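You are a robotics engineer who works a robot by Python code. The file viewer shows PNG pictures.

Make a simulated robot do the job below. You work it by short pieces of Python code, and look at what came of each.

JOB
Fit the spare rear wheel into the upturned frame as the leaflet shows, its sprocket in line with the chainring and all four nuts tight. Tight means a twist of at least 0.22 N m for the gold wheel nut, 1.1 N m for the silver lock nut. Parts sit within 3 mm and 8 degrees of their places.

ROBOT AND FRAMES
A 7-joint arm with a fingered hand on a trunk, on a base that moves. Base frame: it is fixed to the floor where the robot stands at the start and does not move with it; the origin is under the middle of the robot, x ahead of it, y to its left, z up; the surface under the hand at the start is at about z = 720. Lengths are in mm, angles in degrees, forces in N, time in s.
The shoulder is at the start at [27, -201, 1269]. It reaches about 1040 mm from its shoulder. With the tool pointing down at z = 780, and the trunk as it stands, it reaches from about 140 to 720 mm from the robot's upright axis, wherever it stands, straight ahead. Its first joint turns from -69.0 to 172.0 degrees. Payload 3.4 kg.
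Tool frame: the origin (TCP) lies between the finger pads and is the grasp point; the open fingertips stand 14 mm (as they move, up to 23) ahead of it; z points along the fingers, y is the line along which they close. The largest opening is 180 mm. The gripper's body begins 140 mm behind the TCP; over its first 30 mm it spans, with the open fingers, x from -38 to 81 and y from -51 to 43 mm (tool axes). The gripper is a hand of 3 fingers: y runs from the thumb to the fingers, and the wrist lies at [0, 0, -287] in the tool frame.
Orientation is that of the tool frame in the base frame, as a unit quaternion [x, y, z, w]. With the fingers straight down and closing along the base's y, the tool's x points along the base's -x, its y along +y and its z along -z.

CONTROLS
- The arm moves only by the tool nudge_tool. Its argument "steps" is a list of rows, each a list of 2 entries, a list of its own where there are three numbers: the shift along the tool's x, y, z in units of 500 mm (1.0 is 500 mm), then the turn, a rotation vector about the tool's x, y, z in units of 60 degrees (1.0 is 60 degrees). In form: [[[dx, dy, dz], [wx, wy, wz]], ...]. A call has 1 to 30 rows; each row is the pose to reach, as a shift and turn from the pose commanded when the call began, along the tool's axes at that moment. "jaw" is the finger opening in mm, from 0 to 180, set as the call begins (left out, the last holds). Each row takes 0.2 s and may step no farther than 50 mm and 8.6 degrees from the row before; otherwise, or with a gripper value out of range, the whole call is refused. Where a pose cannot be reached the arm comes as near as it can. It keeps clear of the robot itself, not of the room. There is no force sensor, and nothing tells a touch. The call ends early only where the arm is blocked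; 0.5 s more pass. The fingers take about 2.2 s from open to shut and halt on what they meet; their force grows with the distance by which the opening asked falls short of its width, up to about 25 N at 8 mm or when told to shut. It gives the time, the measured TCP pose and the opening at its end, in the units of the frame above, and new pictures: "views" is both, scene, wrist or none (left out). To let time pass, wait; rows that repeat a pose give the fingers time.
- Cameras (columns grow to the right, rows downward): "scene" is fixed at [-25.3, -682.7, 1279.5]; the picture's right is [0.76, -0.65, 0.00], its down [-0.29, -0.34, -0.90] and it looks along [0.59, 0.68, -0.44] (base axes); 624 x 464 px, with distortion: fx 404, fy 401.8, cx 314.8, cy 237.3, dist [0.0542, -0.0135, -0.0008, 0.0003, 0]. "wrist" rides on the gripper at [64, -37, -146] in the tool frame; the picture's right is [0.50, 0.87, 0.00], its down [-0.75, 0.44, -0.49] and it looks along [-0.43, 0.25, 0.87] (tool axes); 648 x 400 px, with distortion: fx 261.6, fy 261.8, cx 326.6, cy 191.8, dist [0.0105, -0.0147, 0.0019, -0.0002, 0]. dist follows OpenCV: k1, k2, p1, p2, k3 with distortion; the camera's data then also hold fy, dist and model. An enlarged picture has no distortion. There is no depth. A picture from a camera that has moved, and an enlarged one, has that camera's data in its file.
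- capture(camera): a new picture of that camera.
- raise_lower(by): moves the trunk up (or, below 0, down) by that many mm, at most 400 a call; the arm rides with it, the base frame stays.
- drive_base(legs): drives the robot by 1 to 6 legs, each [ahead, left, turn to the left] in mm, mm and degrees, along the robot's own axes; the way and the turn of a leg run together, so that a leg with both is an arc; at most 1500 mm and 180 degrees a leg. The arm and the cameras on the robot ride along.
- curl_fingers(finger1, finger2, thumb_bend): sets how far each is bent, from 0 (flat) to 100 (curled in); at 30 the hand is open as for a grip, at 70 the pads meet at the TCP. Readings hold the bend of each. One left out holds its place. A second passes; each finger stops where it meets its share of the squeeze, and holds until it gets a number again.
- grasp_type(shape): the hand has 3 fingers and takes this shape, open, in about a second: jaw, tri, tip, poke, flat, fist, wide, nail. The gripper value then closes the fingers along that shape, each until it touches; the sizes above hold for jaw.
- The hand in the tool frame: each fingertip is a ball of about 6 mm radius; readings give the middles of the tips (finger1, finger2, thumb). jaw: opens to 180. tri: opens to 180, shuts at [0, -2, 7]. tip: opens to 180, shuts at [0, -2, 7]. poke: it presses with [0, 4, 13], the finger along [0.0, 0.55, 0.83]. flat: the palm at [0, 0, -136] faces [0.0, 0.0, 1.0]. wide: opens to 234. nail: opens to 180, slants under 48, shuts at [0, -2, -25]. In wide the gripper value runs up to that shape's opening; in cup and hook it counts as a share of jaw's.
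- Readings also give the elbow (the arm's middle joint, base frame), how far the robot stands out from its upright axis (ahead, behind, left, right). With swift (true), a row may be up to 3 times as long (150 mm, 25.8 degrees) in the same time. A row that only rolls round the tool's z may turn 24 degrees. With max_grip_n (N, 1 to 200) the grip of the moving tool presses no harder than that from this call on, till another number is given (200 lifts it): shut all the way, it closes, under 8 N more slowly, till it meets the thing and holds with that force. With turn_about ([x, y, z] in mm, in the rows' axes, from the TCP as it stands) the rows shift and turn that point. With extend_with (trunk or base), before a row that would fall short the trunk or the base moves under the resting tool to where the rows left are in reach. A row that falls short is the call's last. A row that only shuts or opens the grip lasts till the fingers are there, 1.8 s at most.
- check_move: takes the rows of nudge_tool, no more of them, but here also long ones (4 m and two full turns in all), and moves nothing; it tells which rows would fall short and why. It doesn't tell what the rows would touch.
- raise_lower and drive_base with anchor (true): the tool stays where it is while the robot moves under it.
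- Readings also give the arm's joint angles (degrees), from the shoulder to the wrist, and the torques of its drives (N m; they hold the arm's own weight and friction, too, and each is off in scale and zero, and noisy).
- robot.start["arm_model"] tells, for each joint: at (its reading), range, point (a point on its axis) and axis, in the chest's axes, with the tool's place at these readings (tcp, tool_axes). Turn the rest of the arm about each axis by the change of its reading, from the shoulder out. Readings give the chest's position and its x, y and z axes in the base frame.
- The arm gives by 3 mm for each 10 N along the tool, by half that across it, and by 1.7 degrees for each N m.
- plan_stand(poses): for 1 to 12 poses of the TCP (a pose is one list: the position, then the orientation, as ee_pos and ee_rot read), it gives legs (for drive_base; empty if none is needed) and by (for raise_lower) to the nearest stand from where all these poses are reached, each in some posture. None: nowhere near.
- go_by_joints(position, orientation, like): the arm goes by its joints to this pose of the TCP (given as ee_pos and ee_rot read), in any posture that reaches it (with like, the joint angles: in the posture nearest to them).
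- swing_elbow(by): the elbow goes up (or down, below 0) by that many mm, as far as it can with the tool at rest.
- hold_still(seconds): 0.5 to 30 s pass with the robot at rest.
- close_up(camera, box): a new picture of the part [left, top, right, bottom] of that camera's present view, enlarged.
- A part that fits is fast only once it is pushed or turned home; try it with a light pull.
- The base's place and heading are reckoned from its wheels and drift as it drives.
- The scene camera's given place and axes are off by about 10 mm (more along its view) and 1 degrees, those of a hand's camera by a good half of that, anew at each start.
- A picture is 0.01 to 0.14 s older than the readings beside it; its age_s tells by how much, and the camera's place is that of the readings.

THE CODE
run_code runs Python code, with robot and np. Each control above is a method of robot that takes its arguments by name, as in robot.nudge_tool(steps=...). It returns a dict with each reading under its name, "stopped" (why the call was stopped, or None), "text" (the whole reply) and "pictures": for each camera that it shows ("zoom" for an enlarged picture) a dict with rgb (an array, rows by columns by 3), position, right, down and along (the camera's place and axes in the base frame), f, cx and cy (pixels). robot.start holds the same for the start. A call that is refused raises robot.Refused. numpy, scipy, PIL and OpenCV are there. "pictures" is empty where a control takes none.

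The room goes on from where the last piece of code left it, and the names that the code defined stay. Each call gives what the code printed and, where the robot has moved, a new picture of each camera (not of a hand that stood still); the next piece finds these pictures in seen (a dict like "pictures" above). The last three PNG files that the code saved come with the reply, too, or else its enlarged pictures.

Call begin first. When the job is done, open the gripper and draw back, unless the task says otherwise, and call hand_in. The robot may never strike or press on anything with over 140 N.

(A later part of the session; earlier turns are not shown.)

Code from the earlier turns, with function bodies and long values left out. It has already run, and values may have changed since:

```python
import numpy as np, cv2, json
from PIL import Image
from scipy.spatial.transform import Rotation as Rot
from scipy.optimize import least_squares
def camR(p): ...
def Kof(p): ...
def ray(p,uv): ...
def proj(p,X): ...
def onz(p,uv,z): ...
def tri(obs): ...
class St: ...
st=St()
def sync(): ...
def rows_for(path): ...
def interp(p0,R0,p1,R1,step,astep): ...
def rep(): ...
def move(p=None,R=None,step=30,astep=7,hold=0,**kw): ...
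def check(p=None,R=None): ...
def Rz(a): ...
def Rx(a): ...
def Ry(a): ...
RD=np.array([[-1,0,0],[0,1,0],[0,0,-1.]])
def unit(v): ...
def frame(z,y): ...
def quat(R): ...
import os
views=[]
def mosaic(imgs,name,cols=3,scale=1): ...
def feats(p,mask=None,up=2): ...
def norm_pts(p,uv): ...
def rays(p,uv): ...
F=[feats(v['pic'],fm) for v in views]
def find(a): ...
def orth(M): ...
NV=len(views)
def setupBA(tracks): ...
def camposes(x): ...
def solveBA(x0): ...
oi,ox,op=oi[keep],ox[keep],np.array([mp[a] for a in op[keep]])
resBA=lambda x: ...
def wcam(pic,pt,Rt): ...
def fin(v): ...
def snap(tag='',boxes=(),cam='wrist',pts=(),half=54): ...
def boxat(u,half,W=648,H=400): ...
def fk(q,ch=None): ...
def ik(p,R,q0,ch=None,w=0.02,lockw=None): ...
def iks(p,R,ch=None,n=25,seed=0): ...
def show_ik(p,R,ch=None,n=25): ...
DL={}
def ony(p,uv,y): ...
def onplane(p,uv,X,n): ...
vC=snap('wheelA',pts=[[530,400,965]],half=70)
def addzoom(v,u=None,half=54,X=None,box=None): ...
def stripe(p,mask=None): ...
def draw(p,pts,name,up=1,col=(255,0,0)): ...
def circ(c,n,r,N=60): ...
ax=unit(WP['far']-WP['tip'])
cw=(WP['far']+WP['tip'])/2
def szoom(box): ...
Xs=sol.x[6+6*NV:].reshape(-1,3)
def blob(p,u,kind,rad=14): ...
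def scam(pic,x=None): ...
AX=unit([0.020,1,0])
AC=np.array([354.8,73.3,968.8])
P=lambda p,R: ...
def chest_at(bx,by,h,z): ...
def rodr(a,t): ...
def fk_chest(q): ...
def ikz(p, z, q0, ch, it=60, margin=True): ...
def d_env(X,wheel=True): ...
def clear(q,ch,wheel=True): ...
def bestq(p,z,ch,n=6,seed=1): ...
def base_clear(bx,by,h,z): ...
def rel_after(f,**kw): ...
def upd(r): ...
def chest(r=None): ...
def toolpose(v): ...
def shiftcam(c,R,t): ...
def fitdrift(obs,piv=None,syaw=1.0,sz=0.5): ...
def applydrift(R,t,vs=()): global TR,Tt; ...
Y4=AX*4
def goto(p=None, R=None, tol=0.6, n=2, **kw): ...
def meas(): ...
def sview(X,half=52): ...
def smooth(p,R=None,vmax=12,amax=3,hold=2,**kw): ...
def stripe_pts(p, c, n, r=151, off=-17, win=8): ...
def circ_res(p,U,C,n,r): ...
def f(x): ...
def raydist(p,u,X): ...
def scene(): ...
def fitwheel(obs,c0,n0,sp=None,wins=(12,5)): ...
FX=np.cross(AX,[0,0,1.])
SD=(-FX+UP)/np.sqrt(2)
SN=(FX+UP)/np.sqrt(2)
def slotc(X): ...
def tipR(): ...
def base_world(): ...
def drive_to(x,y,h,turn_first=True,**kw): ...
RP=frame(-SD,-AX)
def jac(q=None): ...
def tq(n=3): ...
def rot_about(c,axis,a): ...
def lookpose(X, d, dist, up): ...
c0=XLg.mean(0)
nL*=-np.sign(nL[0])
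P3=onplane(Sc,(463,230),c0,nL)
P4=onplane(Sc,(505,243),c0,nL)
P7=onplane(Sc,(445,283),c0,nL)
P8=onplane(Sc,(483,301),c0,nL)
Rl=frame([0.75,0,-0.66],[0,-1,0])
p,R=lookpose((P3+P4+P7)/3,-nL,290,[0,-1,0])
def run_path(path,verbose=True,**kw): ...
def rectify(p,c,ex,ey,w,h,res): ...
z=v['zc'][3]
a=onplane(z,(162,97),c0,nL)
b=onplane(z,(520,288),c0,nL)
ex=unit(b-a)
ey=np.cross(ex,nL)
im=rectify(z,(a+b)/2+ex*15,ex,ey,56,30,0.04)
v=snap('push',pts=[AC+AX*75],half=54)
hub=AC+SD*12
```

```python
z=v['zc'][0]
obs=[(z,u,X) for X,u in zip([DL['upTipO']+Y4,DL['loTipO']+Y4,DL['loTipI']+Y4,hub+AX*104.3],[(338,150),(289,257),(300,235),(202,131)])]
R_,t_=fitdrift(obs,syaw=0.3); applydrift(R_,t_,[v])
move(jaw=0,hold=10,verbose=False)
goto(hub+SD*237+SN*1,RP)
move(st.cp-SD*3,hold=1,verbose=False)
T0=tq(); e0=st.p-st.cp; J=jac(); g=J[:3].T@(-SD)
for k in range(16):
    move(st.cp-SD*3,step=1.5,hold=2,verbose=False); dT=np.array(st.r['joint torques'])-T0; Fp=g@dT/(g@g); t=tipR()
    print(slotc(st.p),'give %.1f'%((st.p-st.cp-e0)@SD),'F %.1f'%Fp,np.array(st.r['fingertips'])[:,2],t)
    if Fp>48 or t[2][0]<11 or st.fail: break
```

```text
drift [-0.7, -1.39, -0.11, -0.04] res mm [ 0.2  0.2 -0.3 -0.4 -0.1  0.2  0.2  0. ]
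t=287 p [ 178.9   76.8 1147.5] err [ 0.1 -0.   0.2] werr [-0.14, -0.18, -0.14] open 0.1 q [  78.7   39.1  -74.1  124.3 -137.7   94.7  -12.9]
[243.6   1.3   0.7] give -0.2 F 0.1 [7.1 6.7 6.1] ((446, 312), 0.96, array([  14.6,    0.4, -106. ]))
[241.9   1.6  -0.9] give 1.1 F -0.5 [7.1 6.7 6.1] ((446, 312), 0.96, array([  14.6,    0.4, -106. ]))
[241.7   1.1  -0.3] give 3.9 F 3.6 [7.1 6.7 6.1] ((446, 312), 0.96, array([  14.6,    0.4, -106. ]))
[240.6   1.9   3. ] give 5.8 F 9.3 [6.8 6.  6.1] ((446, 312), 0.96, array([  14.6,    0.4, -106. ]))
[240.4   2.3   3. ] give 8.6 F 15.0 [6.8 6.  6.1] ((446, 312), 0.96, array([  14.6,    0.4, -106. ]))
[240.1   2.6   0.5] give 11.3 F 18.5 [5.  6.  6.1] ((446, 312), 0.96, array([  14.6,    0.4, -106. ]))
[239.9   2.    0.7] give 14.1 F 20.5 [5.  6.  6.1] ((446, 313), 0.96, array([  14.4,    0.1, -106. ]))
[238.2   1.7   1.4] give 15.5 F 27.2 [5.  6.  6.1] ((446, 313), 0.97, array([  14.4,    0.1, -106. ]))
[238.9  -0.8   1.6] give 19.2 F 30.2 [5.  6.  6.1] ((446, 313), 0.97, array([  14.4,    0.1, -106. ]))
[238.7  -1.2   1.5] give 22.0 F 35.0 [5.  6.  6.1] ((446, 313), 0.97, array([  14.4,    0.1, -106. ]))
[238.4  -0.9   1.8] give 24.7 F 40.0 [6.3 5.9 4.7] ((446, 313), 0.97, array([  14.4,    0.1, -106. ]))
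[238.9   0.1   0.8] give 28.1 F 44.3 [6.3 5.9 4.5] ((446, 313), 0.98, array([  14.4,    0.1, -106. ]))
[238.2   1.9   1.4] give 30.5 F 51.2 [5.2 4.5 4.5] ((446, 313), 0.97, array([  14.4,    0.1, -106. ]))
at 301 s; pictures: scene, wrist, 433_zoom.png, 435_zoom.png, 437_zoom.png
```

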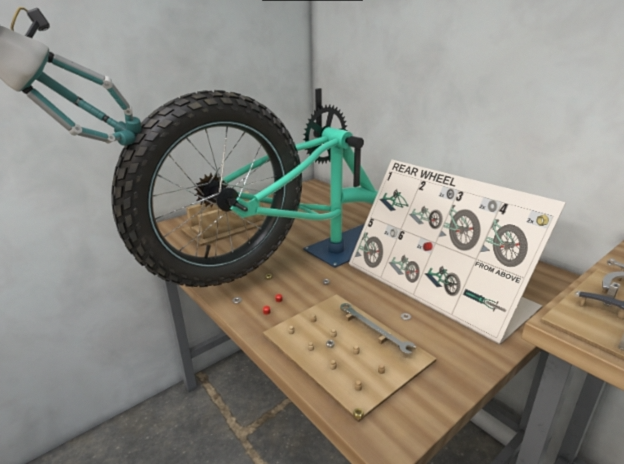

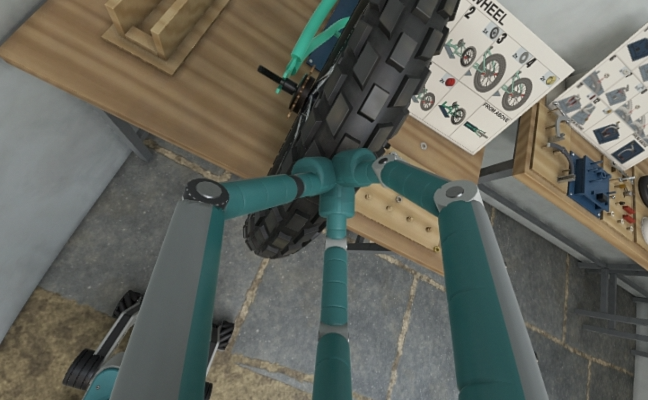

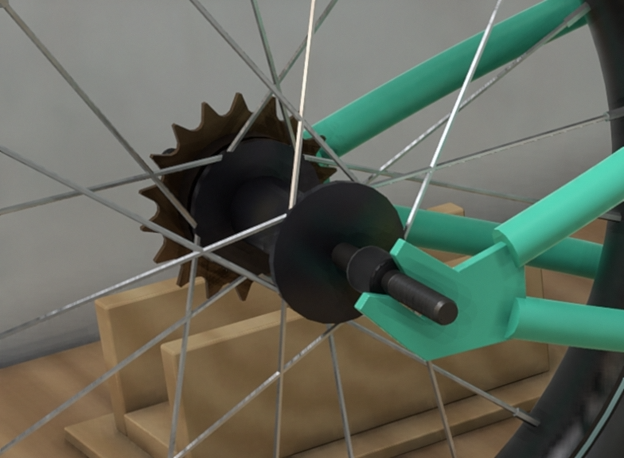

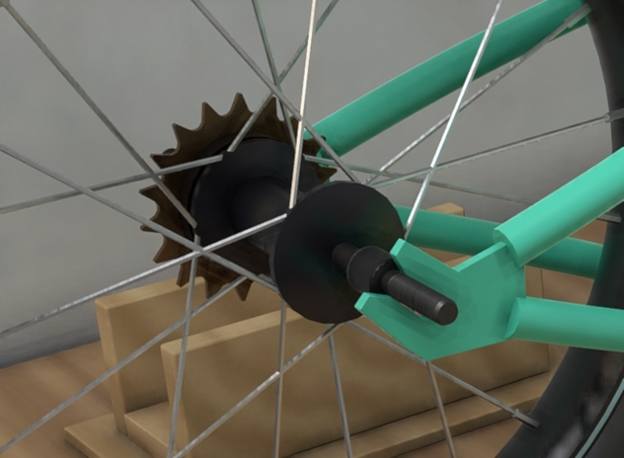

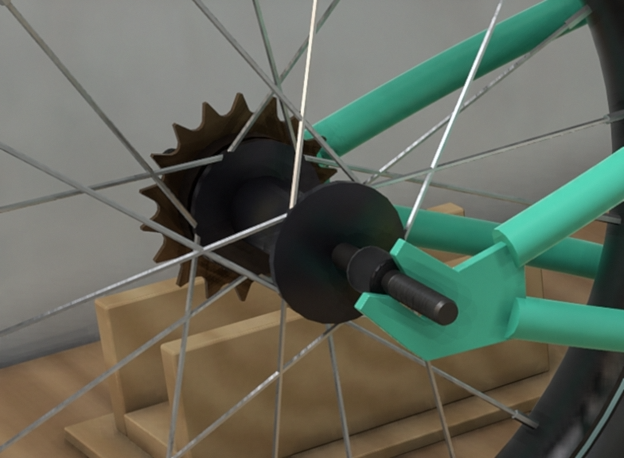

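```python
move(st.cp+SD*45,step=4,hold=1)
vl=[w for w in views if w['tag']=='leaf'][-1]
exL=unit(np.cross([0,0,1],nL)); eyL=np.cross(exL,nL)
if exL[1]>0: exL=-exL
if eyL[2]>0: eyL=-eyL
print(exL*100,eyL*100)
a=rectify(vl['zc'][0],P3+exL*3,exL,eyL,90,90,0.1); b=rectify(vl['zc'][2],P7,exL,eyL,90,90,0.1)
mosaic([a,b],'m.png',2,0.88)
X=onplane(vC['zc'][1],(246,84),cw,ax); d=X-cw; print('valve in stand',d,np.degrees(np.arctan2(d[0],-d[2])))
sp=scene(); z=sview([330,73,840],52)
```

```text
t=304 p [ 177.5   77.  1148.6] err [ 0.8  0.1 -0.8] werr [-0.24, -0.03, -0.19] open 0.0 q [  78.7   38.9  -73.8  124.6 -137.6   95.2  -12.8]
[   0.5 -100.     0. ] [-54.7  -0.3 -83.7]
valve in stand [ 54.9  -2.2 -99.9] 28.7870103808772
at 306 s; pictures: scene, wrist, m.png
```

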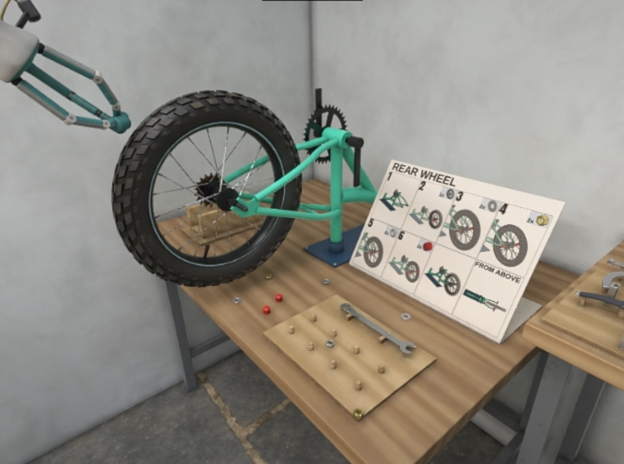

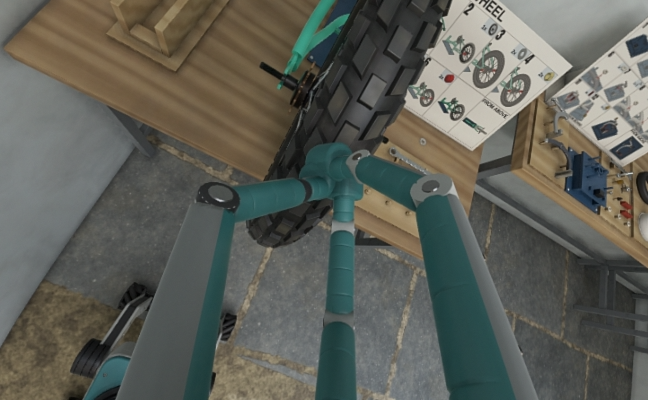

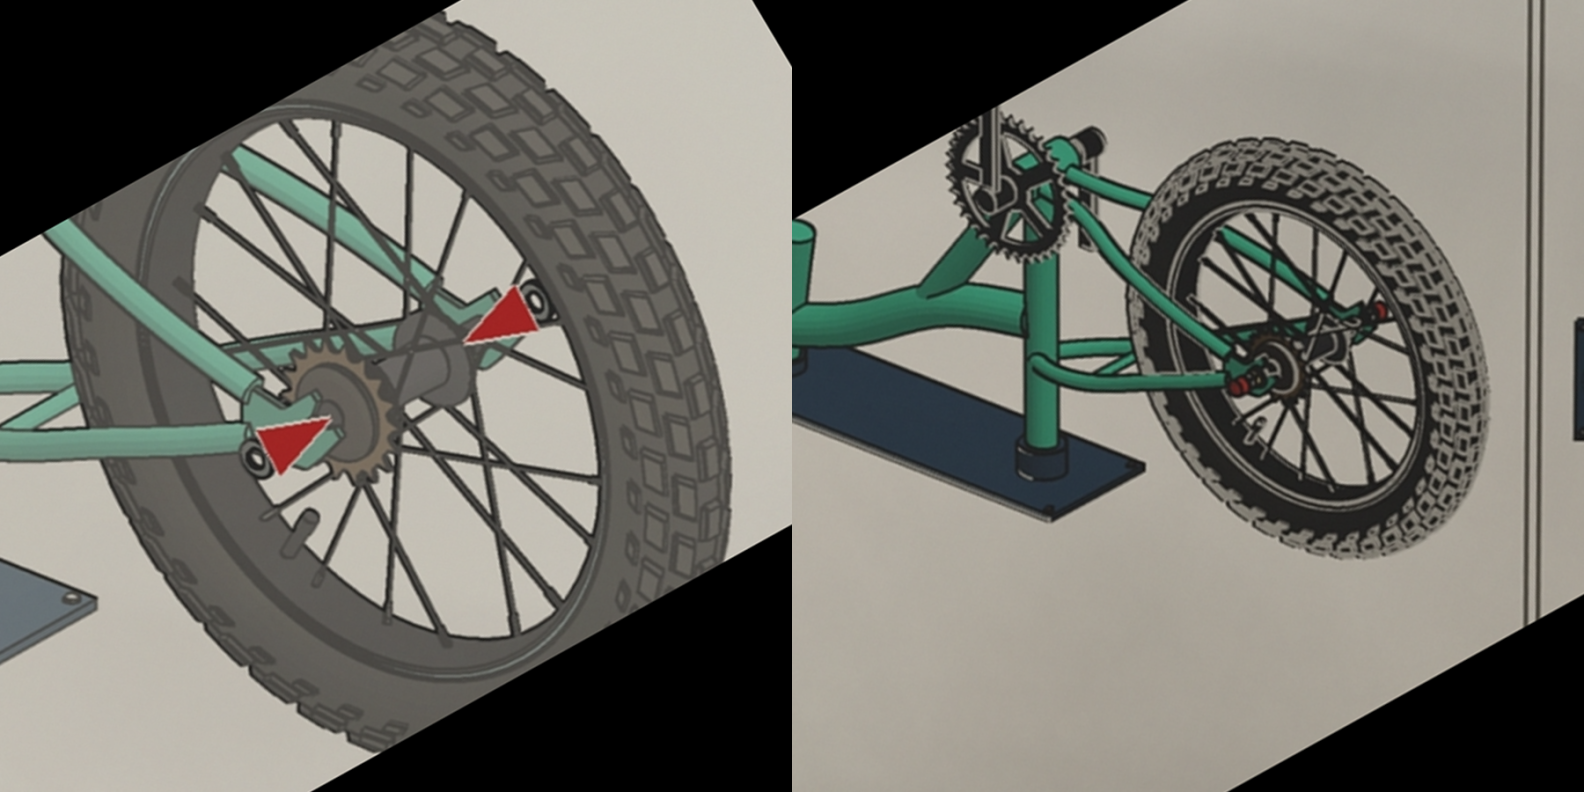

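```python
zs=sview([335,40,990],52)
for n,tipu,valve in [('hang d=33',(408,288),(412,417)),('caught',(428,304),(417,433)),('d=17',(441,310),(438,435)),('first stop',(445,313),(440,444))]:
    tip=onplane(zs,tipu,AC-AX*104.3,AX); V=onplane(zs,valve,AC,AX); d=V-(tip+AX*104.3)
    print(n,slotc(tip),np.linalg.norm(d).round(1),np.degrees(np.arctan2(d@FX,-d[2])).round(1))
zv=sview([330,73,850],52)
print(sorted(os.listdir('pics'))[-5:])
```

```text
hang d=33 [  31.3   -0.2 -104.3] 112.5 27.2
caught [  21.2   -0.8 -104.3] 110.0 24.8
d=17 [  15.5    0.1 -104.3] 112.3 26.8
first stop [  13.5   -0.  -104.3] 114.2 25.8
['442_wrist.png', '443_zoom.json', '443_zoom.png', '444_zoom.json', '444_zoom.png']
at 308 s; pictures: 443_zoom.png, 444_zoom.png
```

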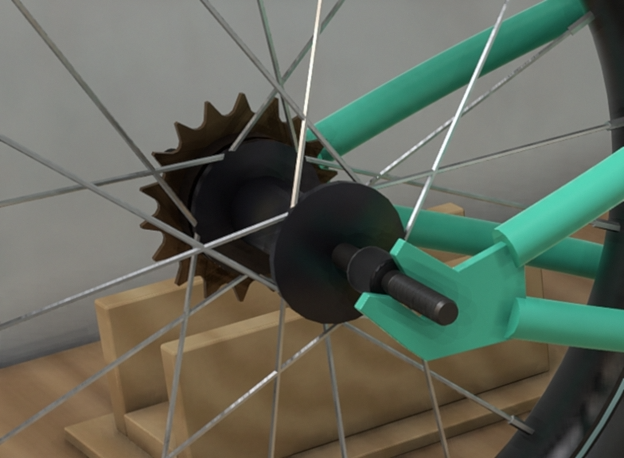

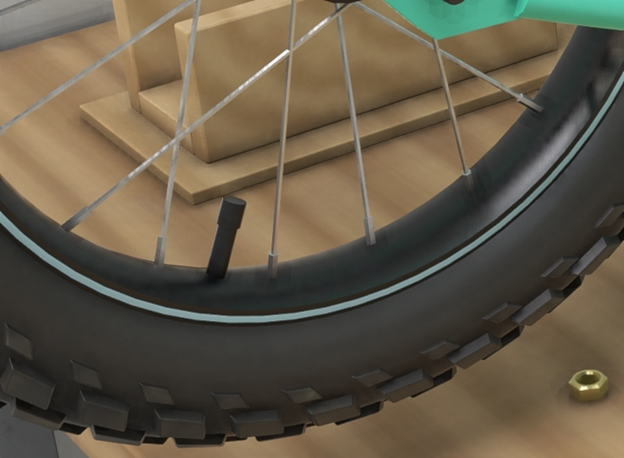

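```python
def valve_angle(z,u):
    d=onplane(z,u,AC,AX)-hub; return np.degrees(np.arctan2(d@FX,-d[2]))
va=valve_angle(zv,(234,202)); print(va)
move(st.cp+SD*15,step=8,verbose=False)
p,R=rot_about(hub,AX,46); 
for k in range(4):
    p,R=rot_about(hub,AX,11.5); move(p,R,verbose=False)
u=unit(st.cp-hub); goto(hub+u*235,st.cR)
move(st.cp-u*16,step=2,hold=1); print(np.linalg.norm(st.p-hub))
ims=[]
for k in range(20):
    p,R=rot_about(hub,AX,-3); move(p,R,step=4,hold=1,verbose=False)
    t=tipR(); print(k,round(va+3*(k+1)),np.linalg.norm((st.p-hub)).round(1),st.r['joint torques'],t)
    if t[2][0]<11 or t[1]<0.8 or st.fail: break
zv=sview([350,73,850],60)
```

```text
-23.67144818284984
t=322 p [ 351.7   72.5 1212.5] err [0.3 0.6 0.5] werr [0.1, -0.2, 0.11] open 0.0 q [  96.2    0.2  -55.2   13.7 -122.8  104.3  -78.5]
t=324 p [ 350.5   74.3 1202.6] err [-0.5  2.4  6.6] werr [0.1, -0.54, 0.11] open 0.0 q [  94.8    0.9  -55.4   15.7 -122.5  103.8  -77.5]
225.3182714986585
0 -21 225.1 [21.26, -1.33, 2.43, -0.17, -0.01, -0.01, 0.32] ((446, 313), 0.97, array([  14.4,    0.1, -106. ]))
1 -18 224.9 [21.71, -2.09, 2.61, -1.21, -0.18, -0.07, 0.27] ((447, 313), 0.97, array([  14.1,    0.3, -106. ]))
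2 -15 224.7 [20.69, -1.32, 3.41, -0.7, 0.02, -0.21, 0.36] ((447, 313), 0.97, array([  14.1,    0.3, -106. ]))
3 -12 225.7 [20.78, -1.28, 4.16, -0.94, 0.09, -0.23, 0.37] ((447, 313), 0.97, array([  14.1,    0.3, -106. ]))
4 -9 227.0 [19.89, -1.35, 3.7, -1.99, -0.37, -0.13, 0.36] ((447, 314), 0.97, array([  13.9,   -0. , -106. ]))
5 -6 225.5 [19.11, -0.45, 4.06, -2.31, -0.38, -0.31, 0.35] ((447, 314), 0.98, array([  13.9,   -0. , -106. ]))
6 -3 224.5 [19.15, -0.84, 5.17, -2.09, -0.07, -0.54, 0.29] ((447, 314), 0.98, array([  13.9,   -0. , -106. ]))
7 0 224.1 [18.52, 0.06, 4.79, -3.16, -0.51, -0.36, 0.36] ((447, 314), 0.99, array([  13.9,   -0. , -106. ]))
8 3 225.0 [18.69, -0.15, 4.9, -2.8, -0.41, -0.3, 0.38] ((447, 314), 0.98, array([  13.9,   -0. , -106. ]))
9 6 224.3 [18.6, 0.12, 5.43, -2.95, -0.42, -0.4, 0.37] ((447, 314), 0.98, array([  13.9,   -0. , -106. ]))
10 9 225.4 [18.02, 1.2, 5.29, -3.86, -0.8, -0.11, 0.37] ((448, 314), 0.96, array([  13.5,    0.2, -106. ]))
11 12 224.5 [18.07, 0.12, 5.51, -3.95, -0.69, -0.25, 0.37] ((448, 315), 0.96, array([  13.3,   -0.1, -106. ]))
12 15 224.1 [17.62, 0.61, 6.01, -3.41, -0.51, -0.39, 0.36] ((450, 316), 0.96, array([  12.4,    0. , -106. ]))
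13 18 218.4 [20.15, -1.02, 8.59, -1.72, -0.17, -0.46, 0.33] ((469, 330), 0.96, array([   2.8,   -0.2, -106. ]))
at 342 s; pictures: scene, wrist, 481_zoom.png, 483_zoom.png, 484_zoom.png
```

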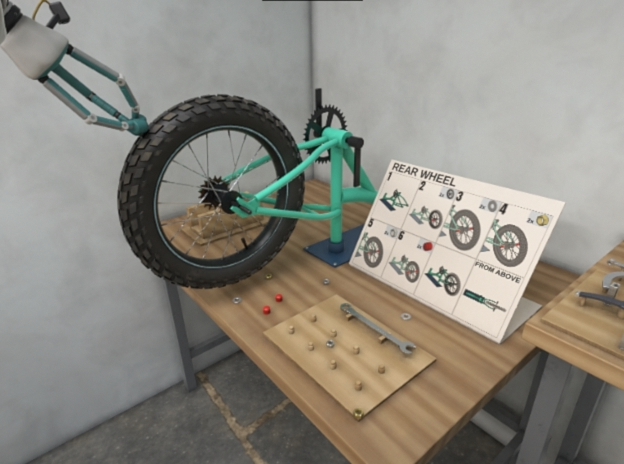

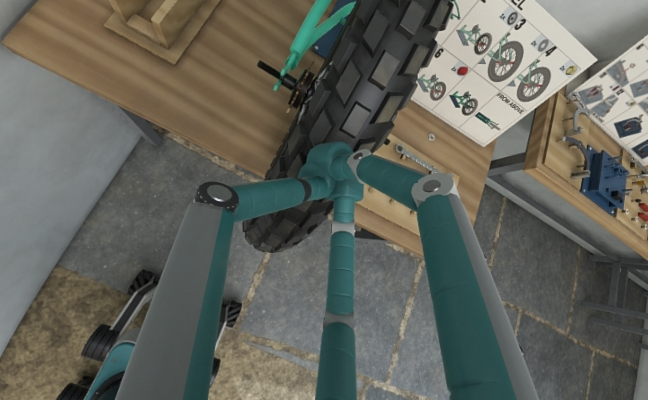

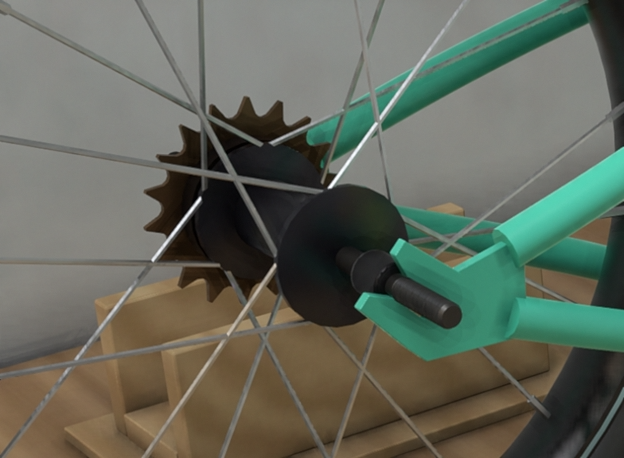

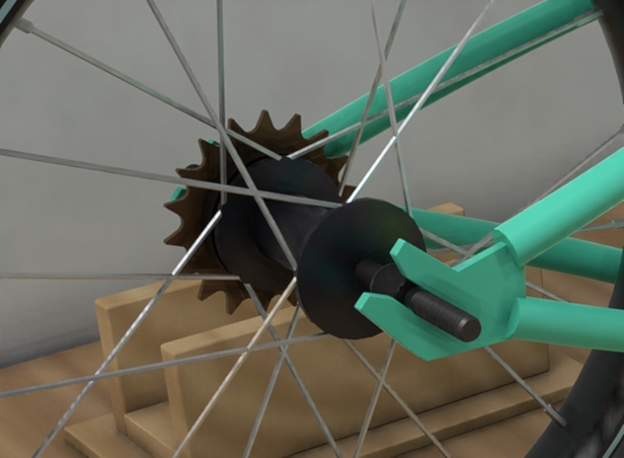

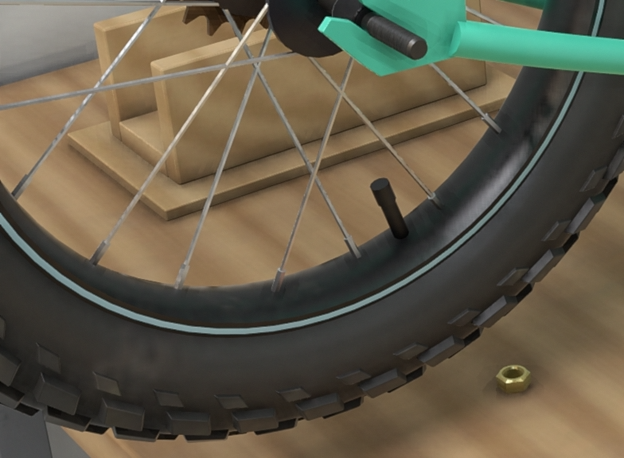

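```python
hub=AC.copy()
print(np.linalg.norm(st.p-hub), valve_angle(zv,(380,186)))
u=unit(st.cp-hub); print(u*100,slotc(st.p),slotc(st.cp))
T0=tq(); J=jac(); g=J[:3].T@(-SD)
for k in range(8):
    move(st.cp-SD*3,step=1.5,hold=2,verbose=False); dT=np.array(st.r['joint torques'])-T0; Fp=g@dT/(g@g); t=tipR()
    print(slotc(st.p),'F %.1f'%Fp,t)
    if Fp>22 or st.fail: break
v=snap('push',pts=[AC+AX*75],half=54)
```

```text
230.34969588185987 16.142108994060344
[-65.6   0.7  75.5] [229.9  14.1  -2. ] [230.1  16.1  -1.5]
[226.2  15.4  -1.9] F -0.5 ((469, 330), 0.96, array([   2.8,   -0.2, -106. ]))
[225.   17.7  -2. ] F -0.3 ((469, 330), 0.96, array([   2.8,   -0.2, -106. ]))
[224.5  16.   -0.6] F 7.5 ((469, 330), 0.96, array([   2.8,   -0.2, -106. ]))
[224.2  15.7  -0.3] F 11.0 ((469, 330), 0.96, array([   2.8,   -0.2, -106. ]))
[223.7  16.8  -0.7] F 18.1 ((469, 330), 0.96, array([   2.8,   -0.2, -106. ]))
[223.5  17.   -0.6] F 22.2 ((469, 330), 0.96, array([   2.8,   -0.2, -106. ]))
at 352 s; pictures: scene, wrist, 497_zoom.png, 499_zoom.png, 501_zoom.png
```

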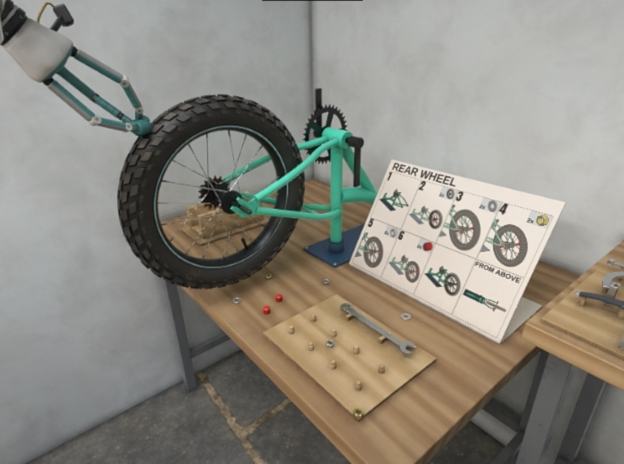

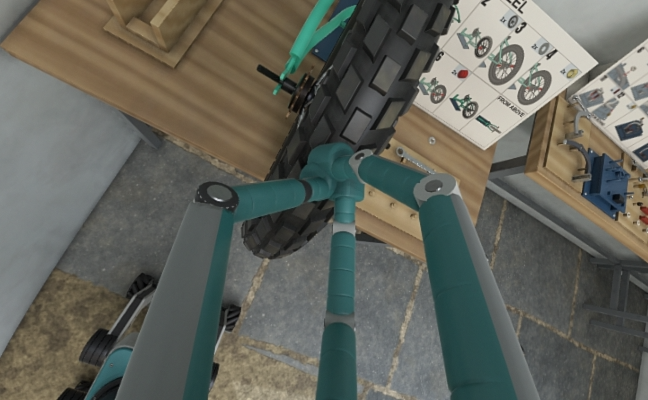

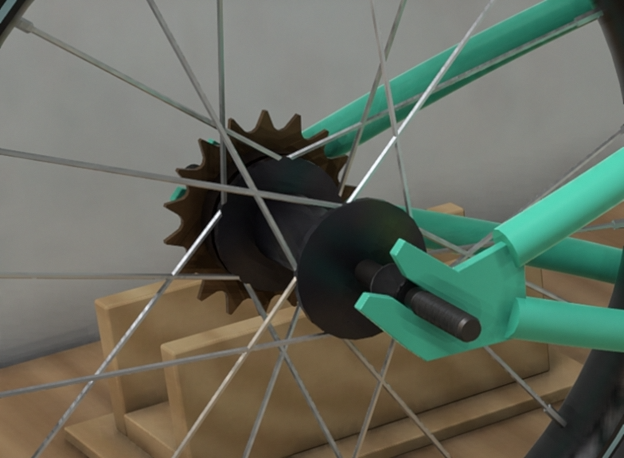

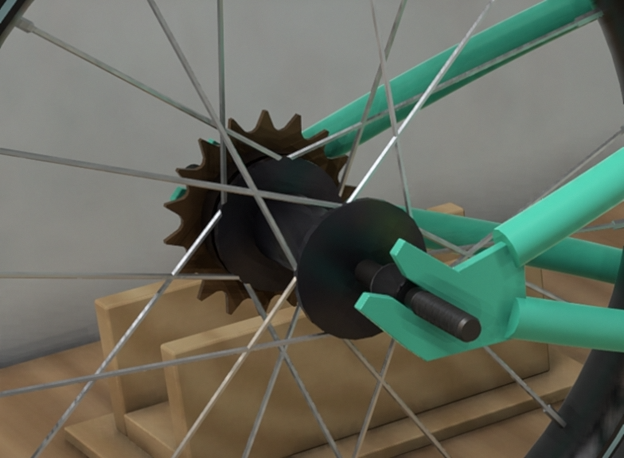

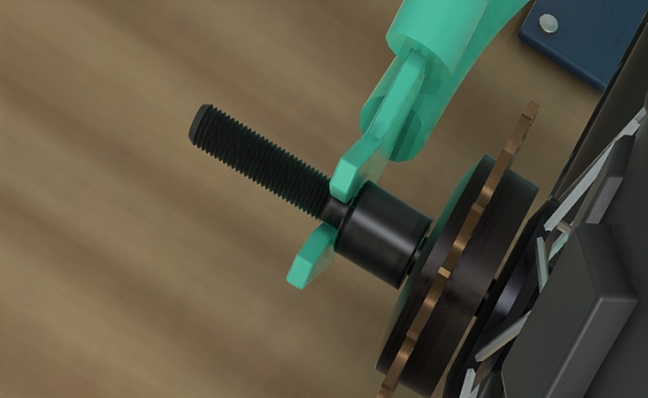

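```python
move(st.cp+SD*7,step=2,hold=1,verbose=False)
tv=cv2.cvtColor(zv['rgb'],cv2.COLOR_RGB2GRAY)
for k in range(3):
    p,R=rot_about(hub,AX,-1.5); move(p,R,step=3,hold=1,verbose=False)
    print(k,slotc(st.p),st.p-st.cp,st.r['joint torques'],tipR())
zv=sview([350,73,850],60)
```

```text
0 [224.8  11.5  -1.2] [-2.9  0.3  4.5] [17.19, 1.4, 5.93, -4.19, -0.93, -0.31, 0.39] ((469, 330), 0.96, array([   2.8,   -0.2, -106. ]))
1 [224.1   4.7  -2.2] [-3.1 -0.6  3.1] [17.68, 1.14, 7.15, -3.2, -0.75, -0.25, 0.31] ((469, 330), 0.96, array([   2.8,   -0.2, -106. ]))
2 [224.6  -0.7  -0.9] [-3.1  0.7  3.8] [17.59, 0.32, 6.23, -3.83, -0.89, -0.34, 0.38] ((469, 330), 0.96, array([   2.8,   -0.2, -106. ]))
at 355 s; pictures: scene, wrist, 507_zoom.png, 509_zoom.png, 510_zoom.png
```

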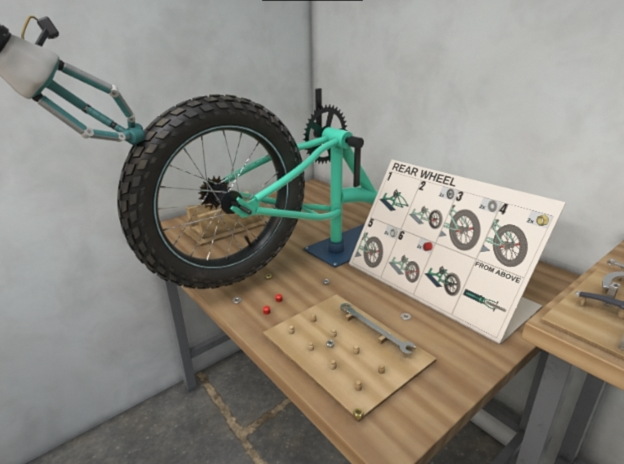

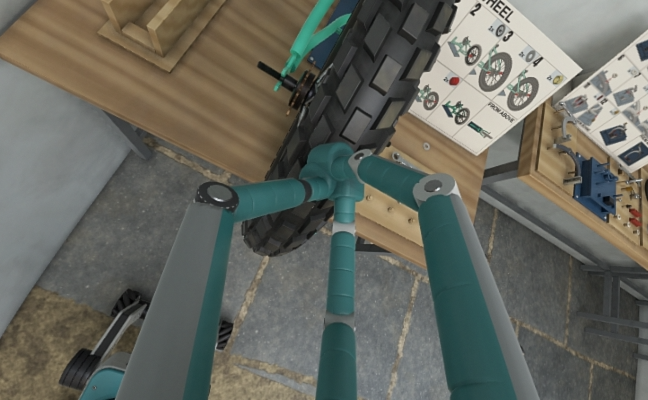

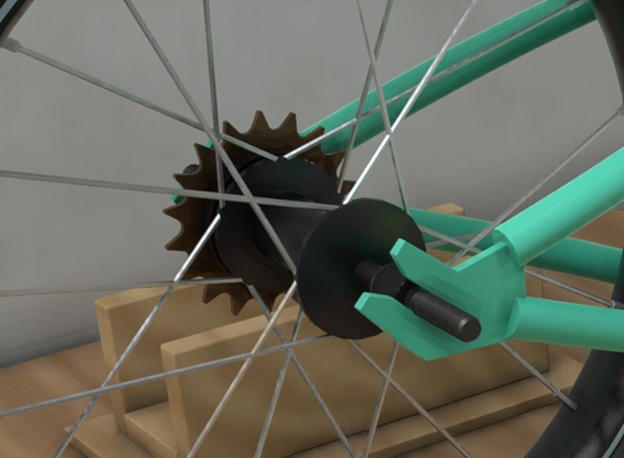

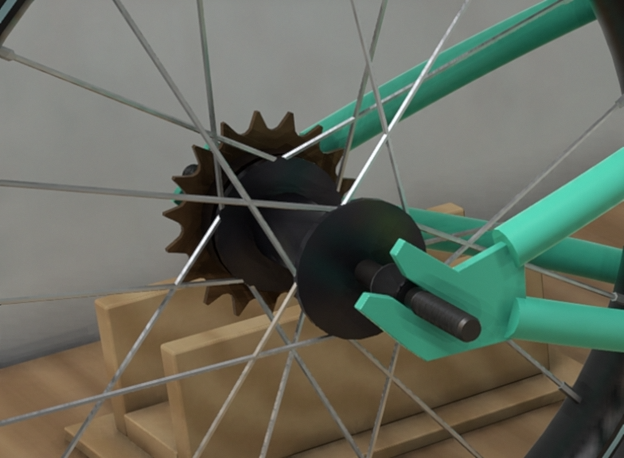

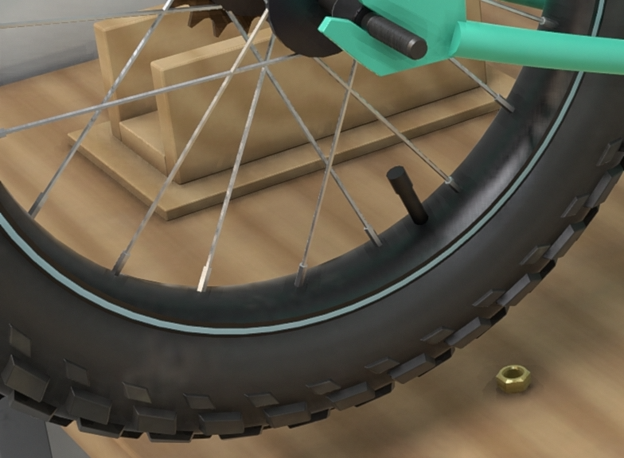

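```python
print(valve_angle(zv,(396,174)))
for k in range(3):
    p,R=rot_about(hub,AX,-3); move(p,R,step=3,hold=1,verbose=False)
print(tipR())
u=unit(st.cp-hub); move(st.cp+u*15,step=2,hold=1,verbose=False); move(st.cp+u*50,step=20,hold=1,jaw=60)
upd(robot.hold_still(seconds=3))
print(tipR())
zv=sview([350,73,850],60)
```

```text
20.829563478771885
((469, 330), 0.97, array([   2.8,   -0.2, -106. ]))
t=363 p [ 124.4   77.6 1133.2] err [ 0.8  1.7 -1.8] werr [0.01, -0.27, 0.26] open 60.1 q [  71.2   39.4  -75.8  139.4 -154.5  103.2   -6.1]
((469, 330), 0.97, array([   2.8,   -0.2, -106. ]))
at 366 s; pictures: scene, wrist, 515_zoom.png, 519_zoom.png, 520_zoom.png
```

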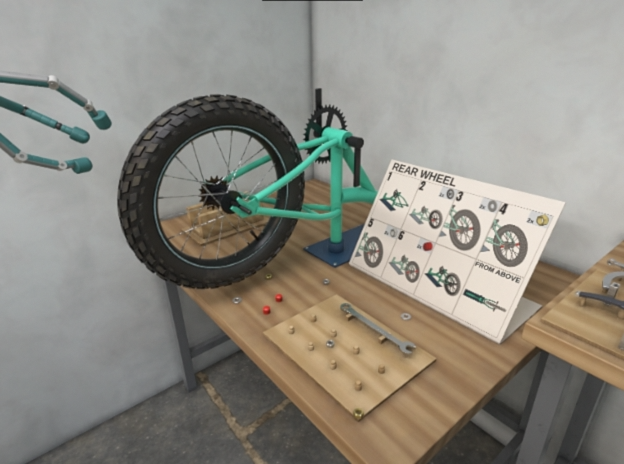

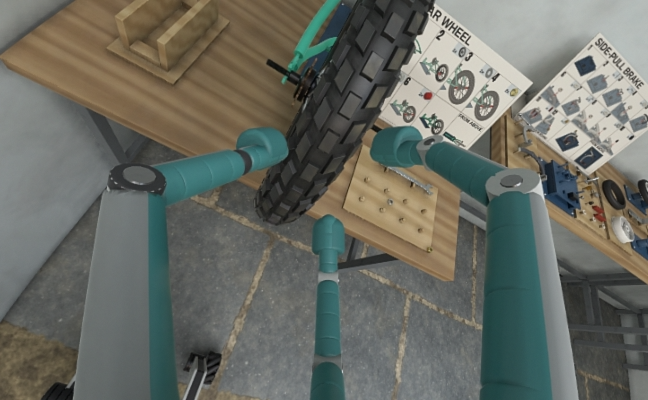

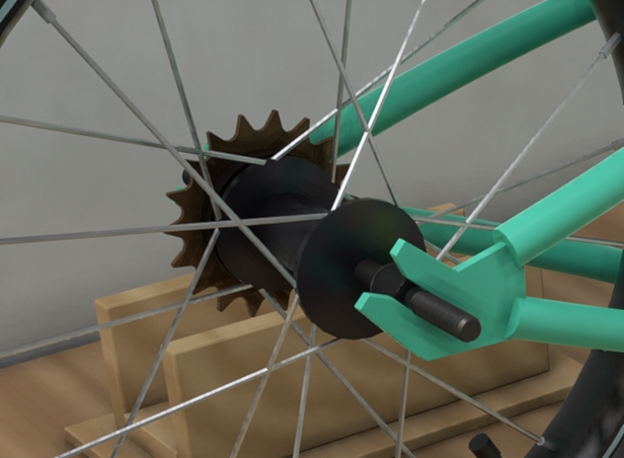

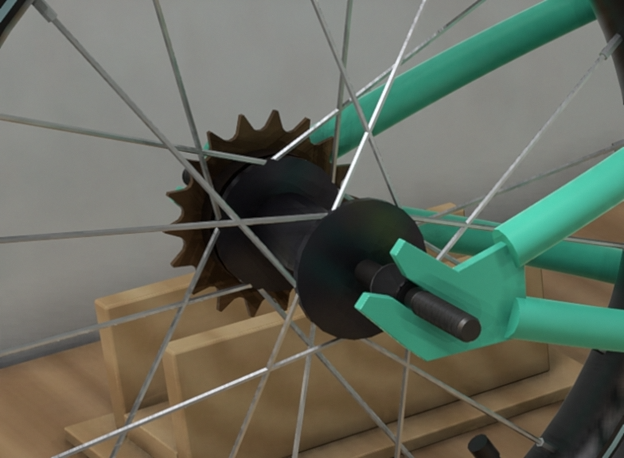

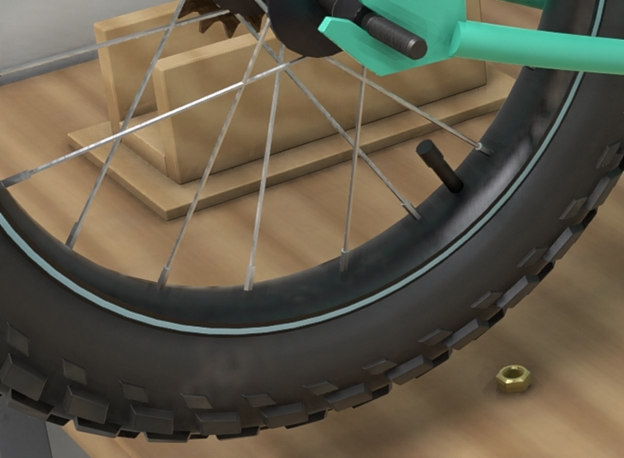

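```python
print(valve_angle(zv,(426,147)))
move([100,-80,1150],RP)
move([150,-250,1050],Rx(10)@Rz(160)@RD)
rel_after(robot.raise_lower,by=-110)
drive_to(-130,80,0)
print(st.r['elbow'])
move([430,-270,900],Rz(180)@RD,hold=1)
print(st.r['elbow'])
def shape(s):
    r=upd(robot.grasp_type(shape=s)); return r
ims=[];ims2=[]
for s,j in [('nail',30),('tip',30),('tri',30),('poke',None)]:
    shape(s)
    if j is not None: move(jaw=j,hold=8,verbose=False)
    print(s,st.r['opening'],st.r['bend'],st.r['fingertips'])
    ims.append(sview(st.p+[0,0,35],52)['rgb']); ims2.append(robot.capture(camera='wrist')['pictures']['wrist']['rgb'])
mosaic(ims,'a.png',2,1); mosaic(ims2,'b.png',2,1)
```

```text
30.28493928814296
t=368 p [  98.1  -79.9 1147.6] err [-1.9  0.1 -2.4] werr [-0.01, -0.18, 0.16] open 60.2 q [  77.7   72.7  -72.6  141.2 -130.2   79.5  -20.4]
t=370 p [ 149.5 -249.7 1048.6] err [-0.5  0.3 -1.4] werr [0.02, -0.02, -0.12] open 60.2 q [ 73.1  66.7 -73.9  78.9 -87.1  87.2 -59.9]
None [-389.6, 156.5, -0.8] [-377.9, 148.1, 1266.0] [638.0, 272.0, 267.0, 622.0]
t=372 p [ 149.8 -249.8  940.8] err [0. 0. 0.] werr [0.0, 0.0, 0.0] open 60.2 q [ 64.1  65.9 -58.5  80.3 -92.3  92.2 -59.4]
None [-145.6, 74.8, -0.6] [-133.7, 66.9, 1265.3] [639.0, 284.0, 270.0, 623.0]
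t=375 p [ 398.5 -326.6  938.2] err [0. 0. 0.] werr [0.0, 0.0, 0.0] open 60.2 q [ 64.1  65.8 -58.6  80.3 -92.4  92.2 -59.2]
[48.8, -467.1, 1194.9]
t=377 p [ 429.2 -271.8  898.8] err [-0.8 -1.8 -1.2] werr [-0.11, 0.34, 0.23] open 60.2 q [  67.2   55.3  -64.1   80.7 -104.6   93.4  -68.9]
[107.1, -422.6, 1177.1]
nail 30.2 [69.0, 69.0, 48.0] [[18.3, 11.4, -24.1], [-18.3, 9.6, -25.8], [-1.0, -20.8, -24.6]]
tip 29.4 [63.0, 63.0, 63.0] [[20.0, 10.2, 8.0], [-19.9, 11.3, 6.5], [-0.2, -21.2, 6.9]]
tri 30.3 [64.0, 64.0, 63.0] [[18.5, 9.8, 7.0], [-17.8, 11.2, 6.9], [0.1, -22.9, 6.8]]
poke 0.0 [74.0, 75.0, 70.0] [[11.5, 7.8, -40.4], [-13.5, 7.6, -44.9], [-0.3, 6.0, 6.9]]
at 394 s; pictures: scene, wrist, a.png, b.png
```

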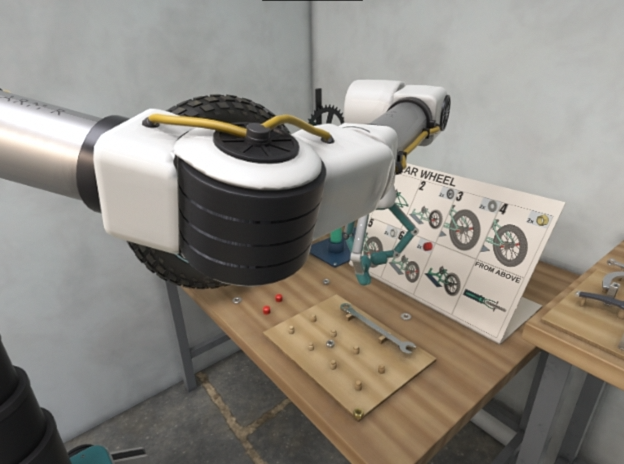

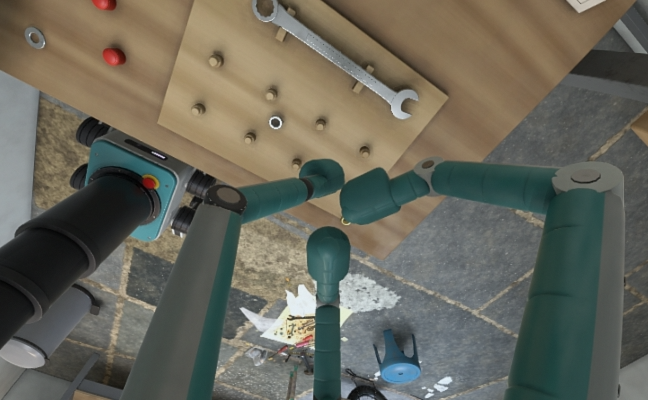

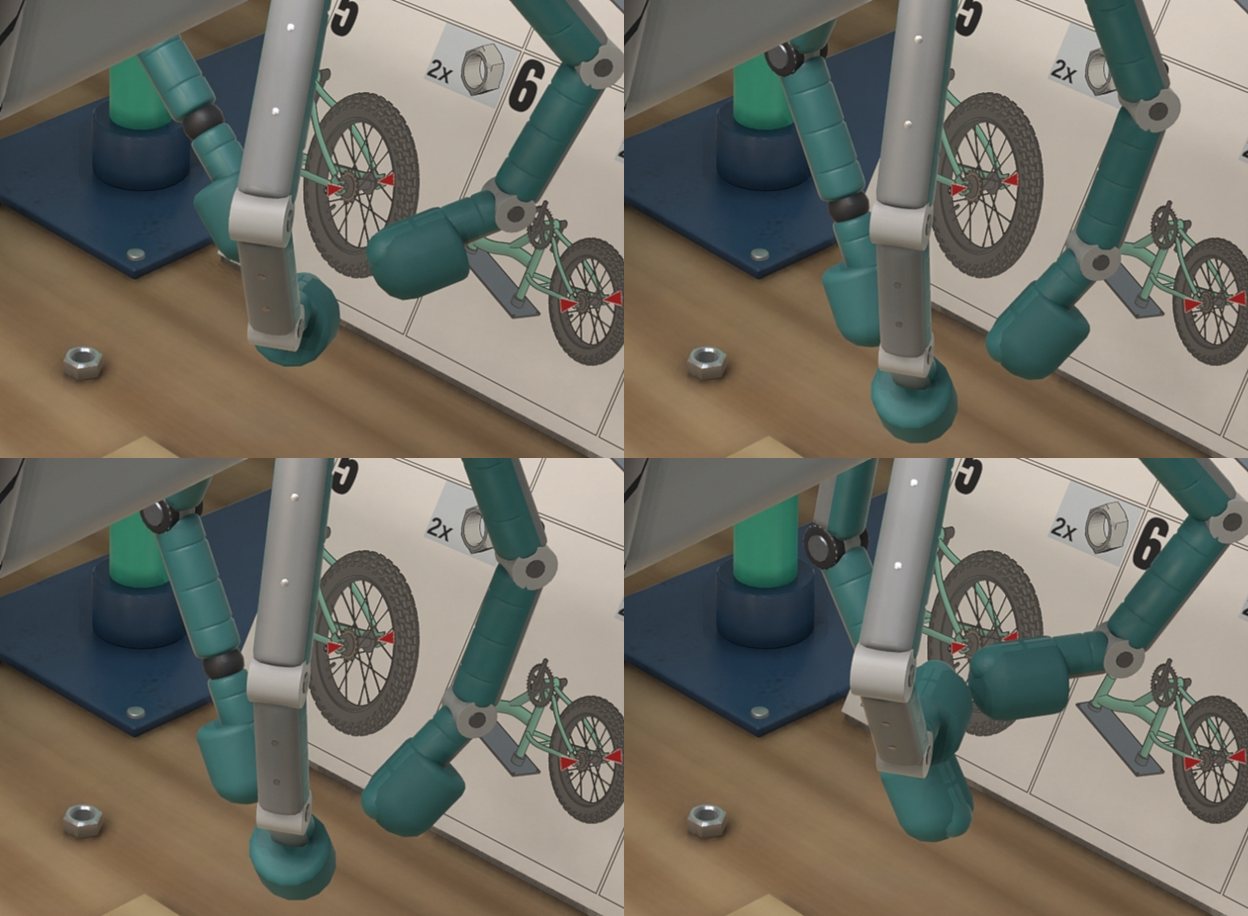

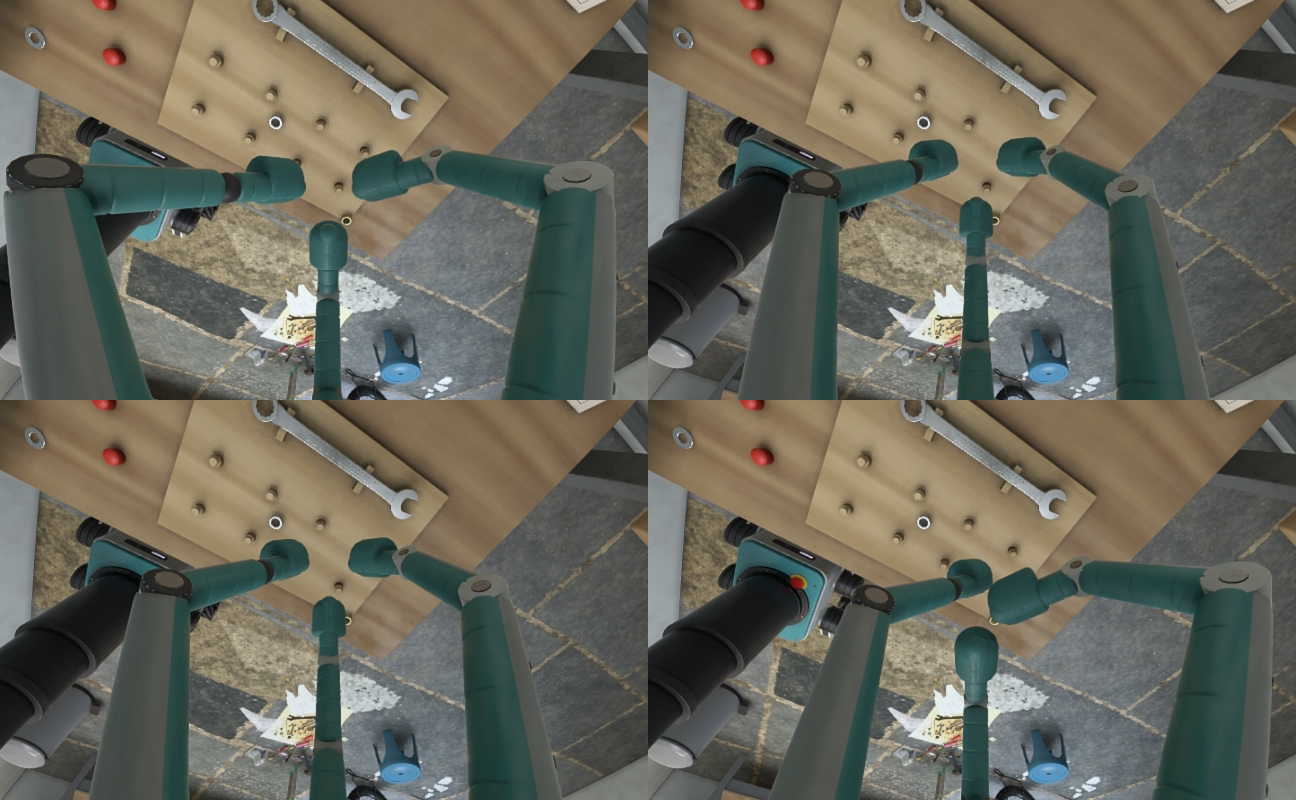

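```python
DBX=[];DBD=[]
for i in range(NV):
    N=norm_pts(views[i]['pic'],F[i][0])
    for k in np.nonzero(oi==i)[0]:
        d=np.linalg.norm(N-ox[k],axis=1)
        for j in np.nonzero(d<1e-4)[0]: DBX.append(Xs[op[k]]);DBD.append(F[i][1][j])
DBX=np.array(DBX);DBD=np.array(DBD,np.float32); print(DBX.shape)
def localize(v,apply=True,gate=20,syaw=0.7):
    uv,d=feats(v['pic'],None,2); U=np.atleast_2d(proj(v['c'],DBX)); dep=(DBX-v['c']['position'])@v['c']['along']
    vis=(dep>80)&(U[:,0]>0)&(U[:,0]<648)&(U[:,1]>0)&(U[:,1]<400)&(np.abs(((DBX-v['c']['position'])@v['c']['right']))<1.4*dep)
    idx=np.nonzero(vis)[0]; M={}
    for k in idx:
        near=np.nonzero(np.linalg.norm(uv-U[k],axis=1)<gate)[0]
        if not len(near): continue
        dd=np.linalg.norm(d[near]-DBD[k],axis=1); j=dd.argmin()
        if dd[j]<0.36: M[(near[j],tuple(DBX[k]))]=1
    if len(M)<8: print('few',len(M)); return None
    uu=np.array([uv[a] for a,b in M]); XX=np.array([b for a,b in M]); piv=XX.mean(0)
    def T(x): R=Rz(x[2]); return R,piv-R@piv+[x[0],x[1],x[3]]
    def f(x): return np.r_[(proj(shiftcam(v['c'],*T(x)),XX)-uu).ravel()/0.5,x[2]/syaw,x[3]/1.0]
    s=least_squares(f,np.zeros(4),loss='soft_l1'); s=least_squares(f,s.x,loss='cauchy')
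    e=np.linalg.norm(s.fun[:-2].reshape(-1,2),axis=1)*0.5
    print('localize',np.round(s.x,2).tolist(),'n',len(M),'inl',(e<1).sum(),'med',np.median(e).round(2))
    if apply and (e<1).sum()>=10: applydrift(*T(s.x),[v])
    return s.x
shape('jaw')
move([450,-230,900],Rz(20)@RD,hold=2)
v=snap('loc'); localize(v)
move([470,-260,860],Rz(-20)@RD,hold=2)
v=snap('loc'); localize(v,apply=False)
```

```text
(2882, 3)
t=400 p [ 449.3 -231.3  898.4] err [-0.7 -1.3 -1.6] werr [-0.02, 0.11, 0.17] open 179.4 q [  62.1   47.7  -53.7   79.  -112.1   99.1   92.6]
localize [0.72, -1.47, 0.18, -0.08] n 222 inl 197 med 0.32
t=401 p [ 468.  -261.5  860.7] err [-2.  -1.5  0.7] werr [0.04, 0.23, 0.25] open 179.4 q [  58.8   46.   -50.7   71.6 -115.7   96.   125.8]
localize [1.01, 0.11, -0.0, -0.23] n 209 inl 185 med 0.25
at 401 s; pictures: scene, wrist
```

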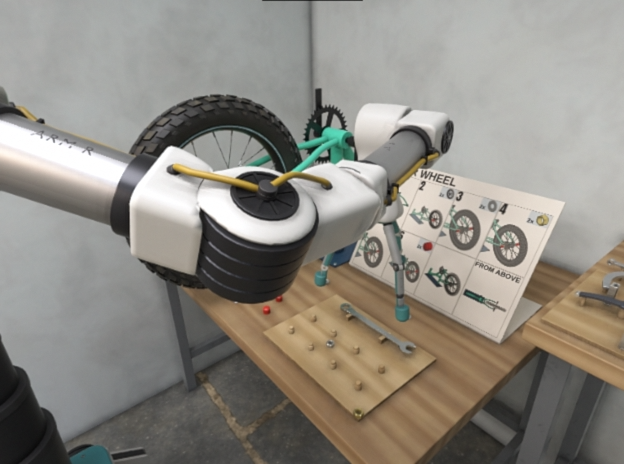

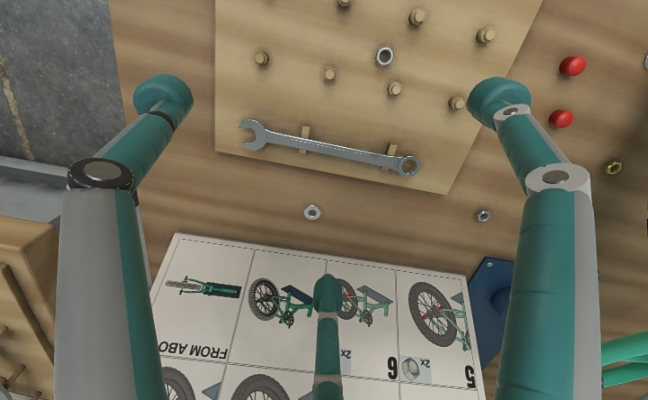

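```python
va_=v; localize(va_)
names=['washA','ring','open','silver2','silver1','gold1']
guess=[[586,-260,721],[493,-163,742],[493,-328,742],[405,-207,731],[548,-42,725],[436,88,725]]
for g_ in guess[:5]: addzoom(va_,X=g_,half=54)
move([490,-240,850],Rz(150)@RD,hold=2)
vb_=snap('loc'); localize(vb_)
for g_ in guess[:5]: addzoom(vb_,X=g_,half=54)
def ortho(z,c,w=50,res=0.125,grid=10):
    im=rectify(z,c,[0,-1,0],[-1,0,0],w,w,res).copy()   # up = +x, right = -y
    n=im.shape[0]
    for k in np.arange(-w//2//grid*grid,w/2,grid):
        i=int(round((k+w/2)/res))
        if 0<=i<n:
            im[i,::6]=(255,255,0) if k==0 else (0,0,255); im[::6,i]=(255,255,0) if k==0 else (0,0,255)
    return im
mosaic([ortho(w['zc'][i],guess[i]) for w in (va_,vb_) for i in range(4)],'m.png',4,1)
```

```text
localize [1.01, 0.11, -0.0, -0.23] n 209 inl 185 med 0.25
t=408 p [ 488.7 -240.7  850.5] err [-1.3 -0.7  0.5] werr [-0.16, 0.28, 0.05] open 179.4 q [  67.4   44.5  -65.9   66.5 -108.5   89.5  -42. ]
localize [-0.69, -0.47, -0.19, -0.77] n 28 inl 16 med 0.56
at 407 s; pictures: scene, wrist, m.png
```

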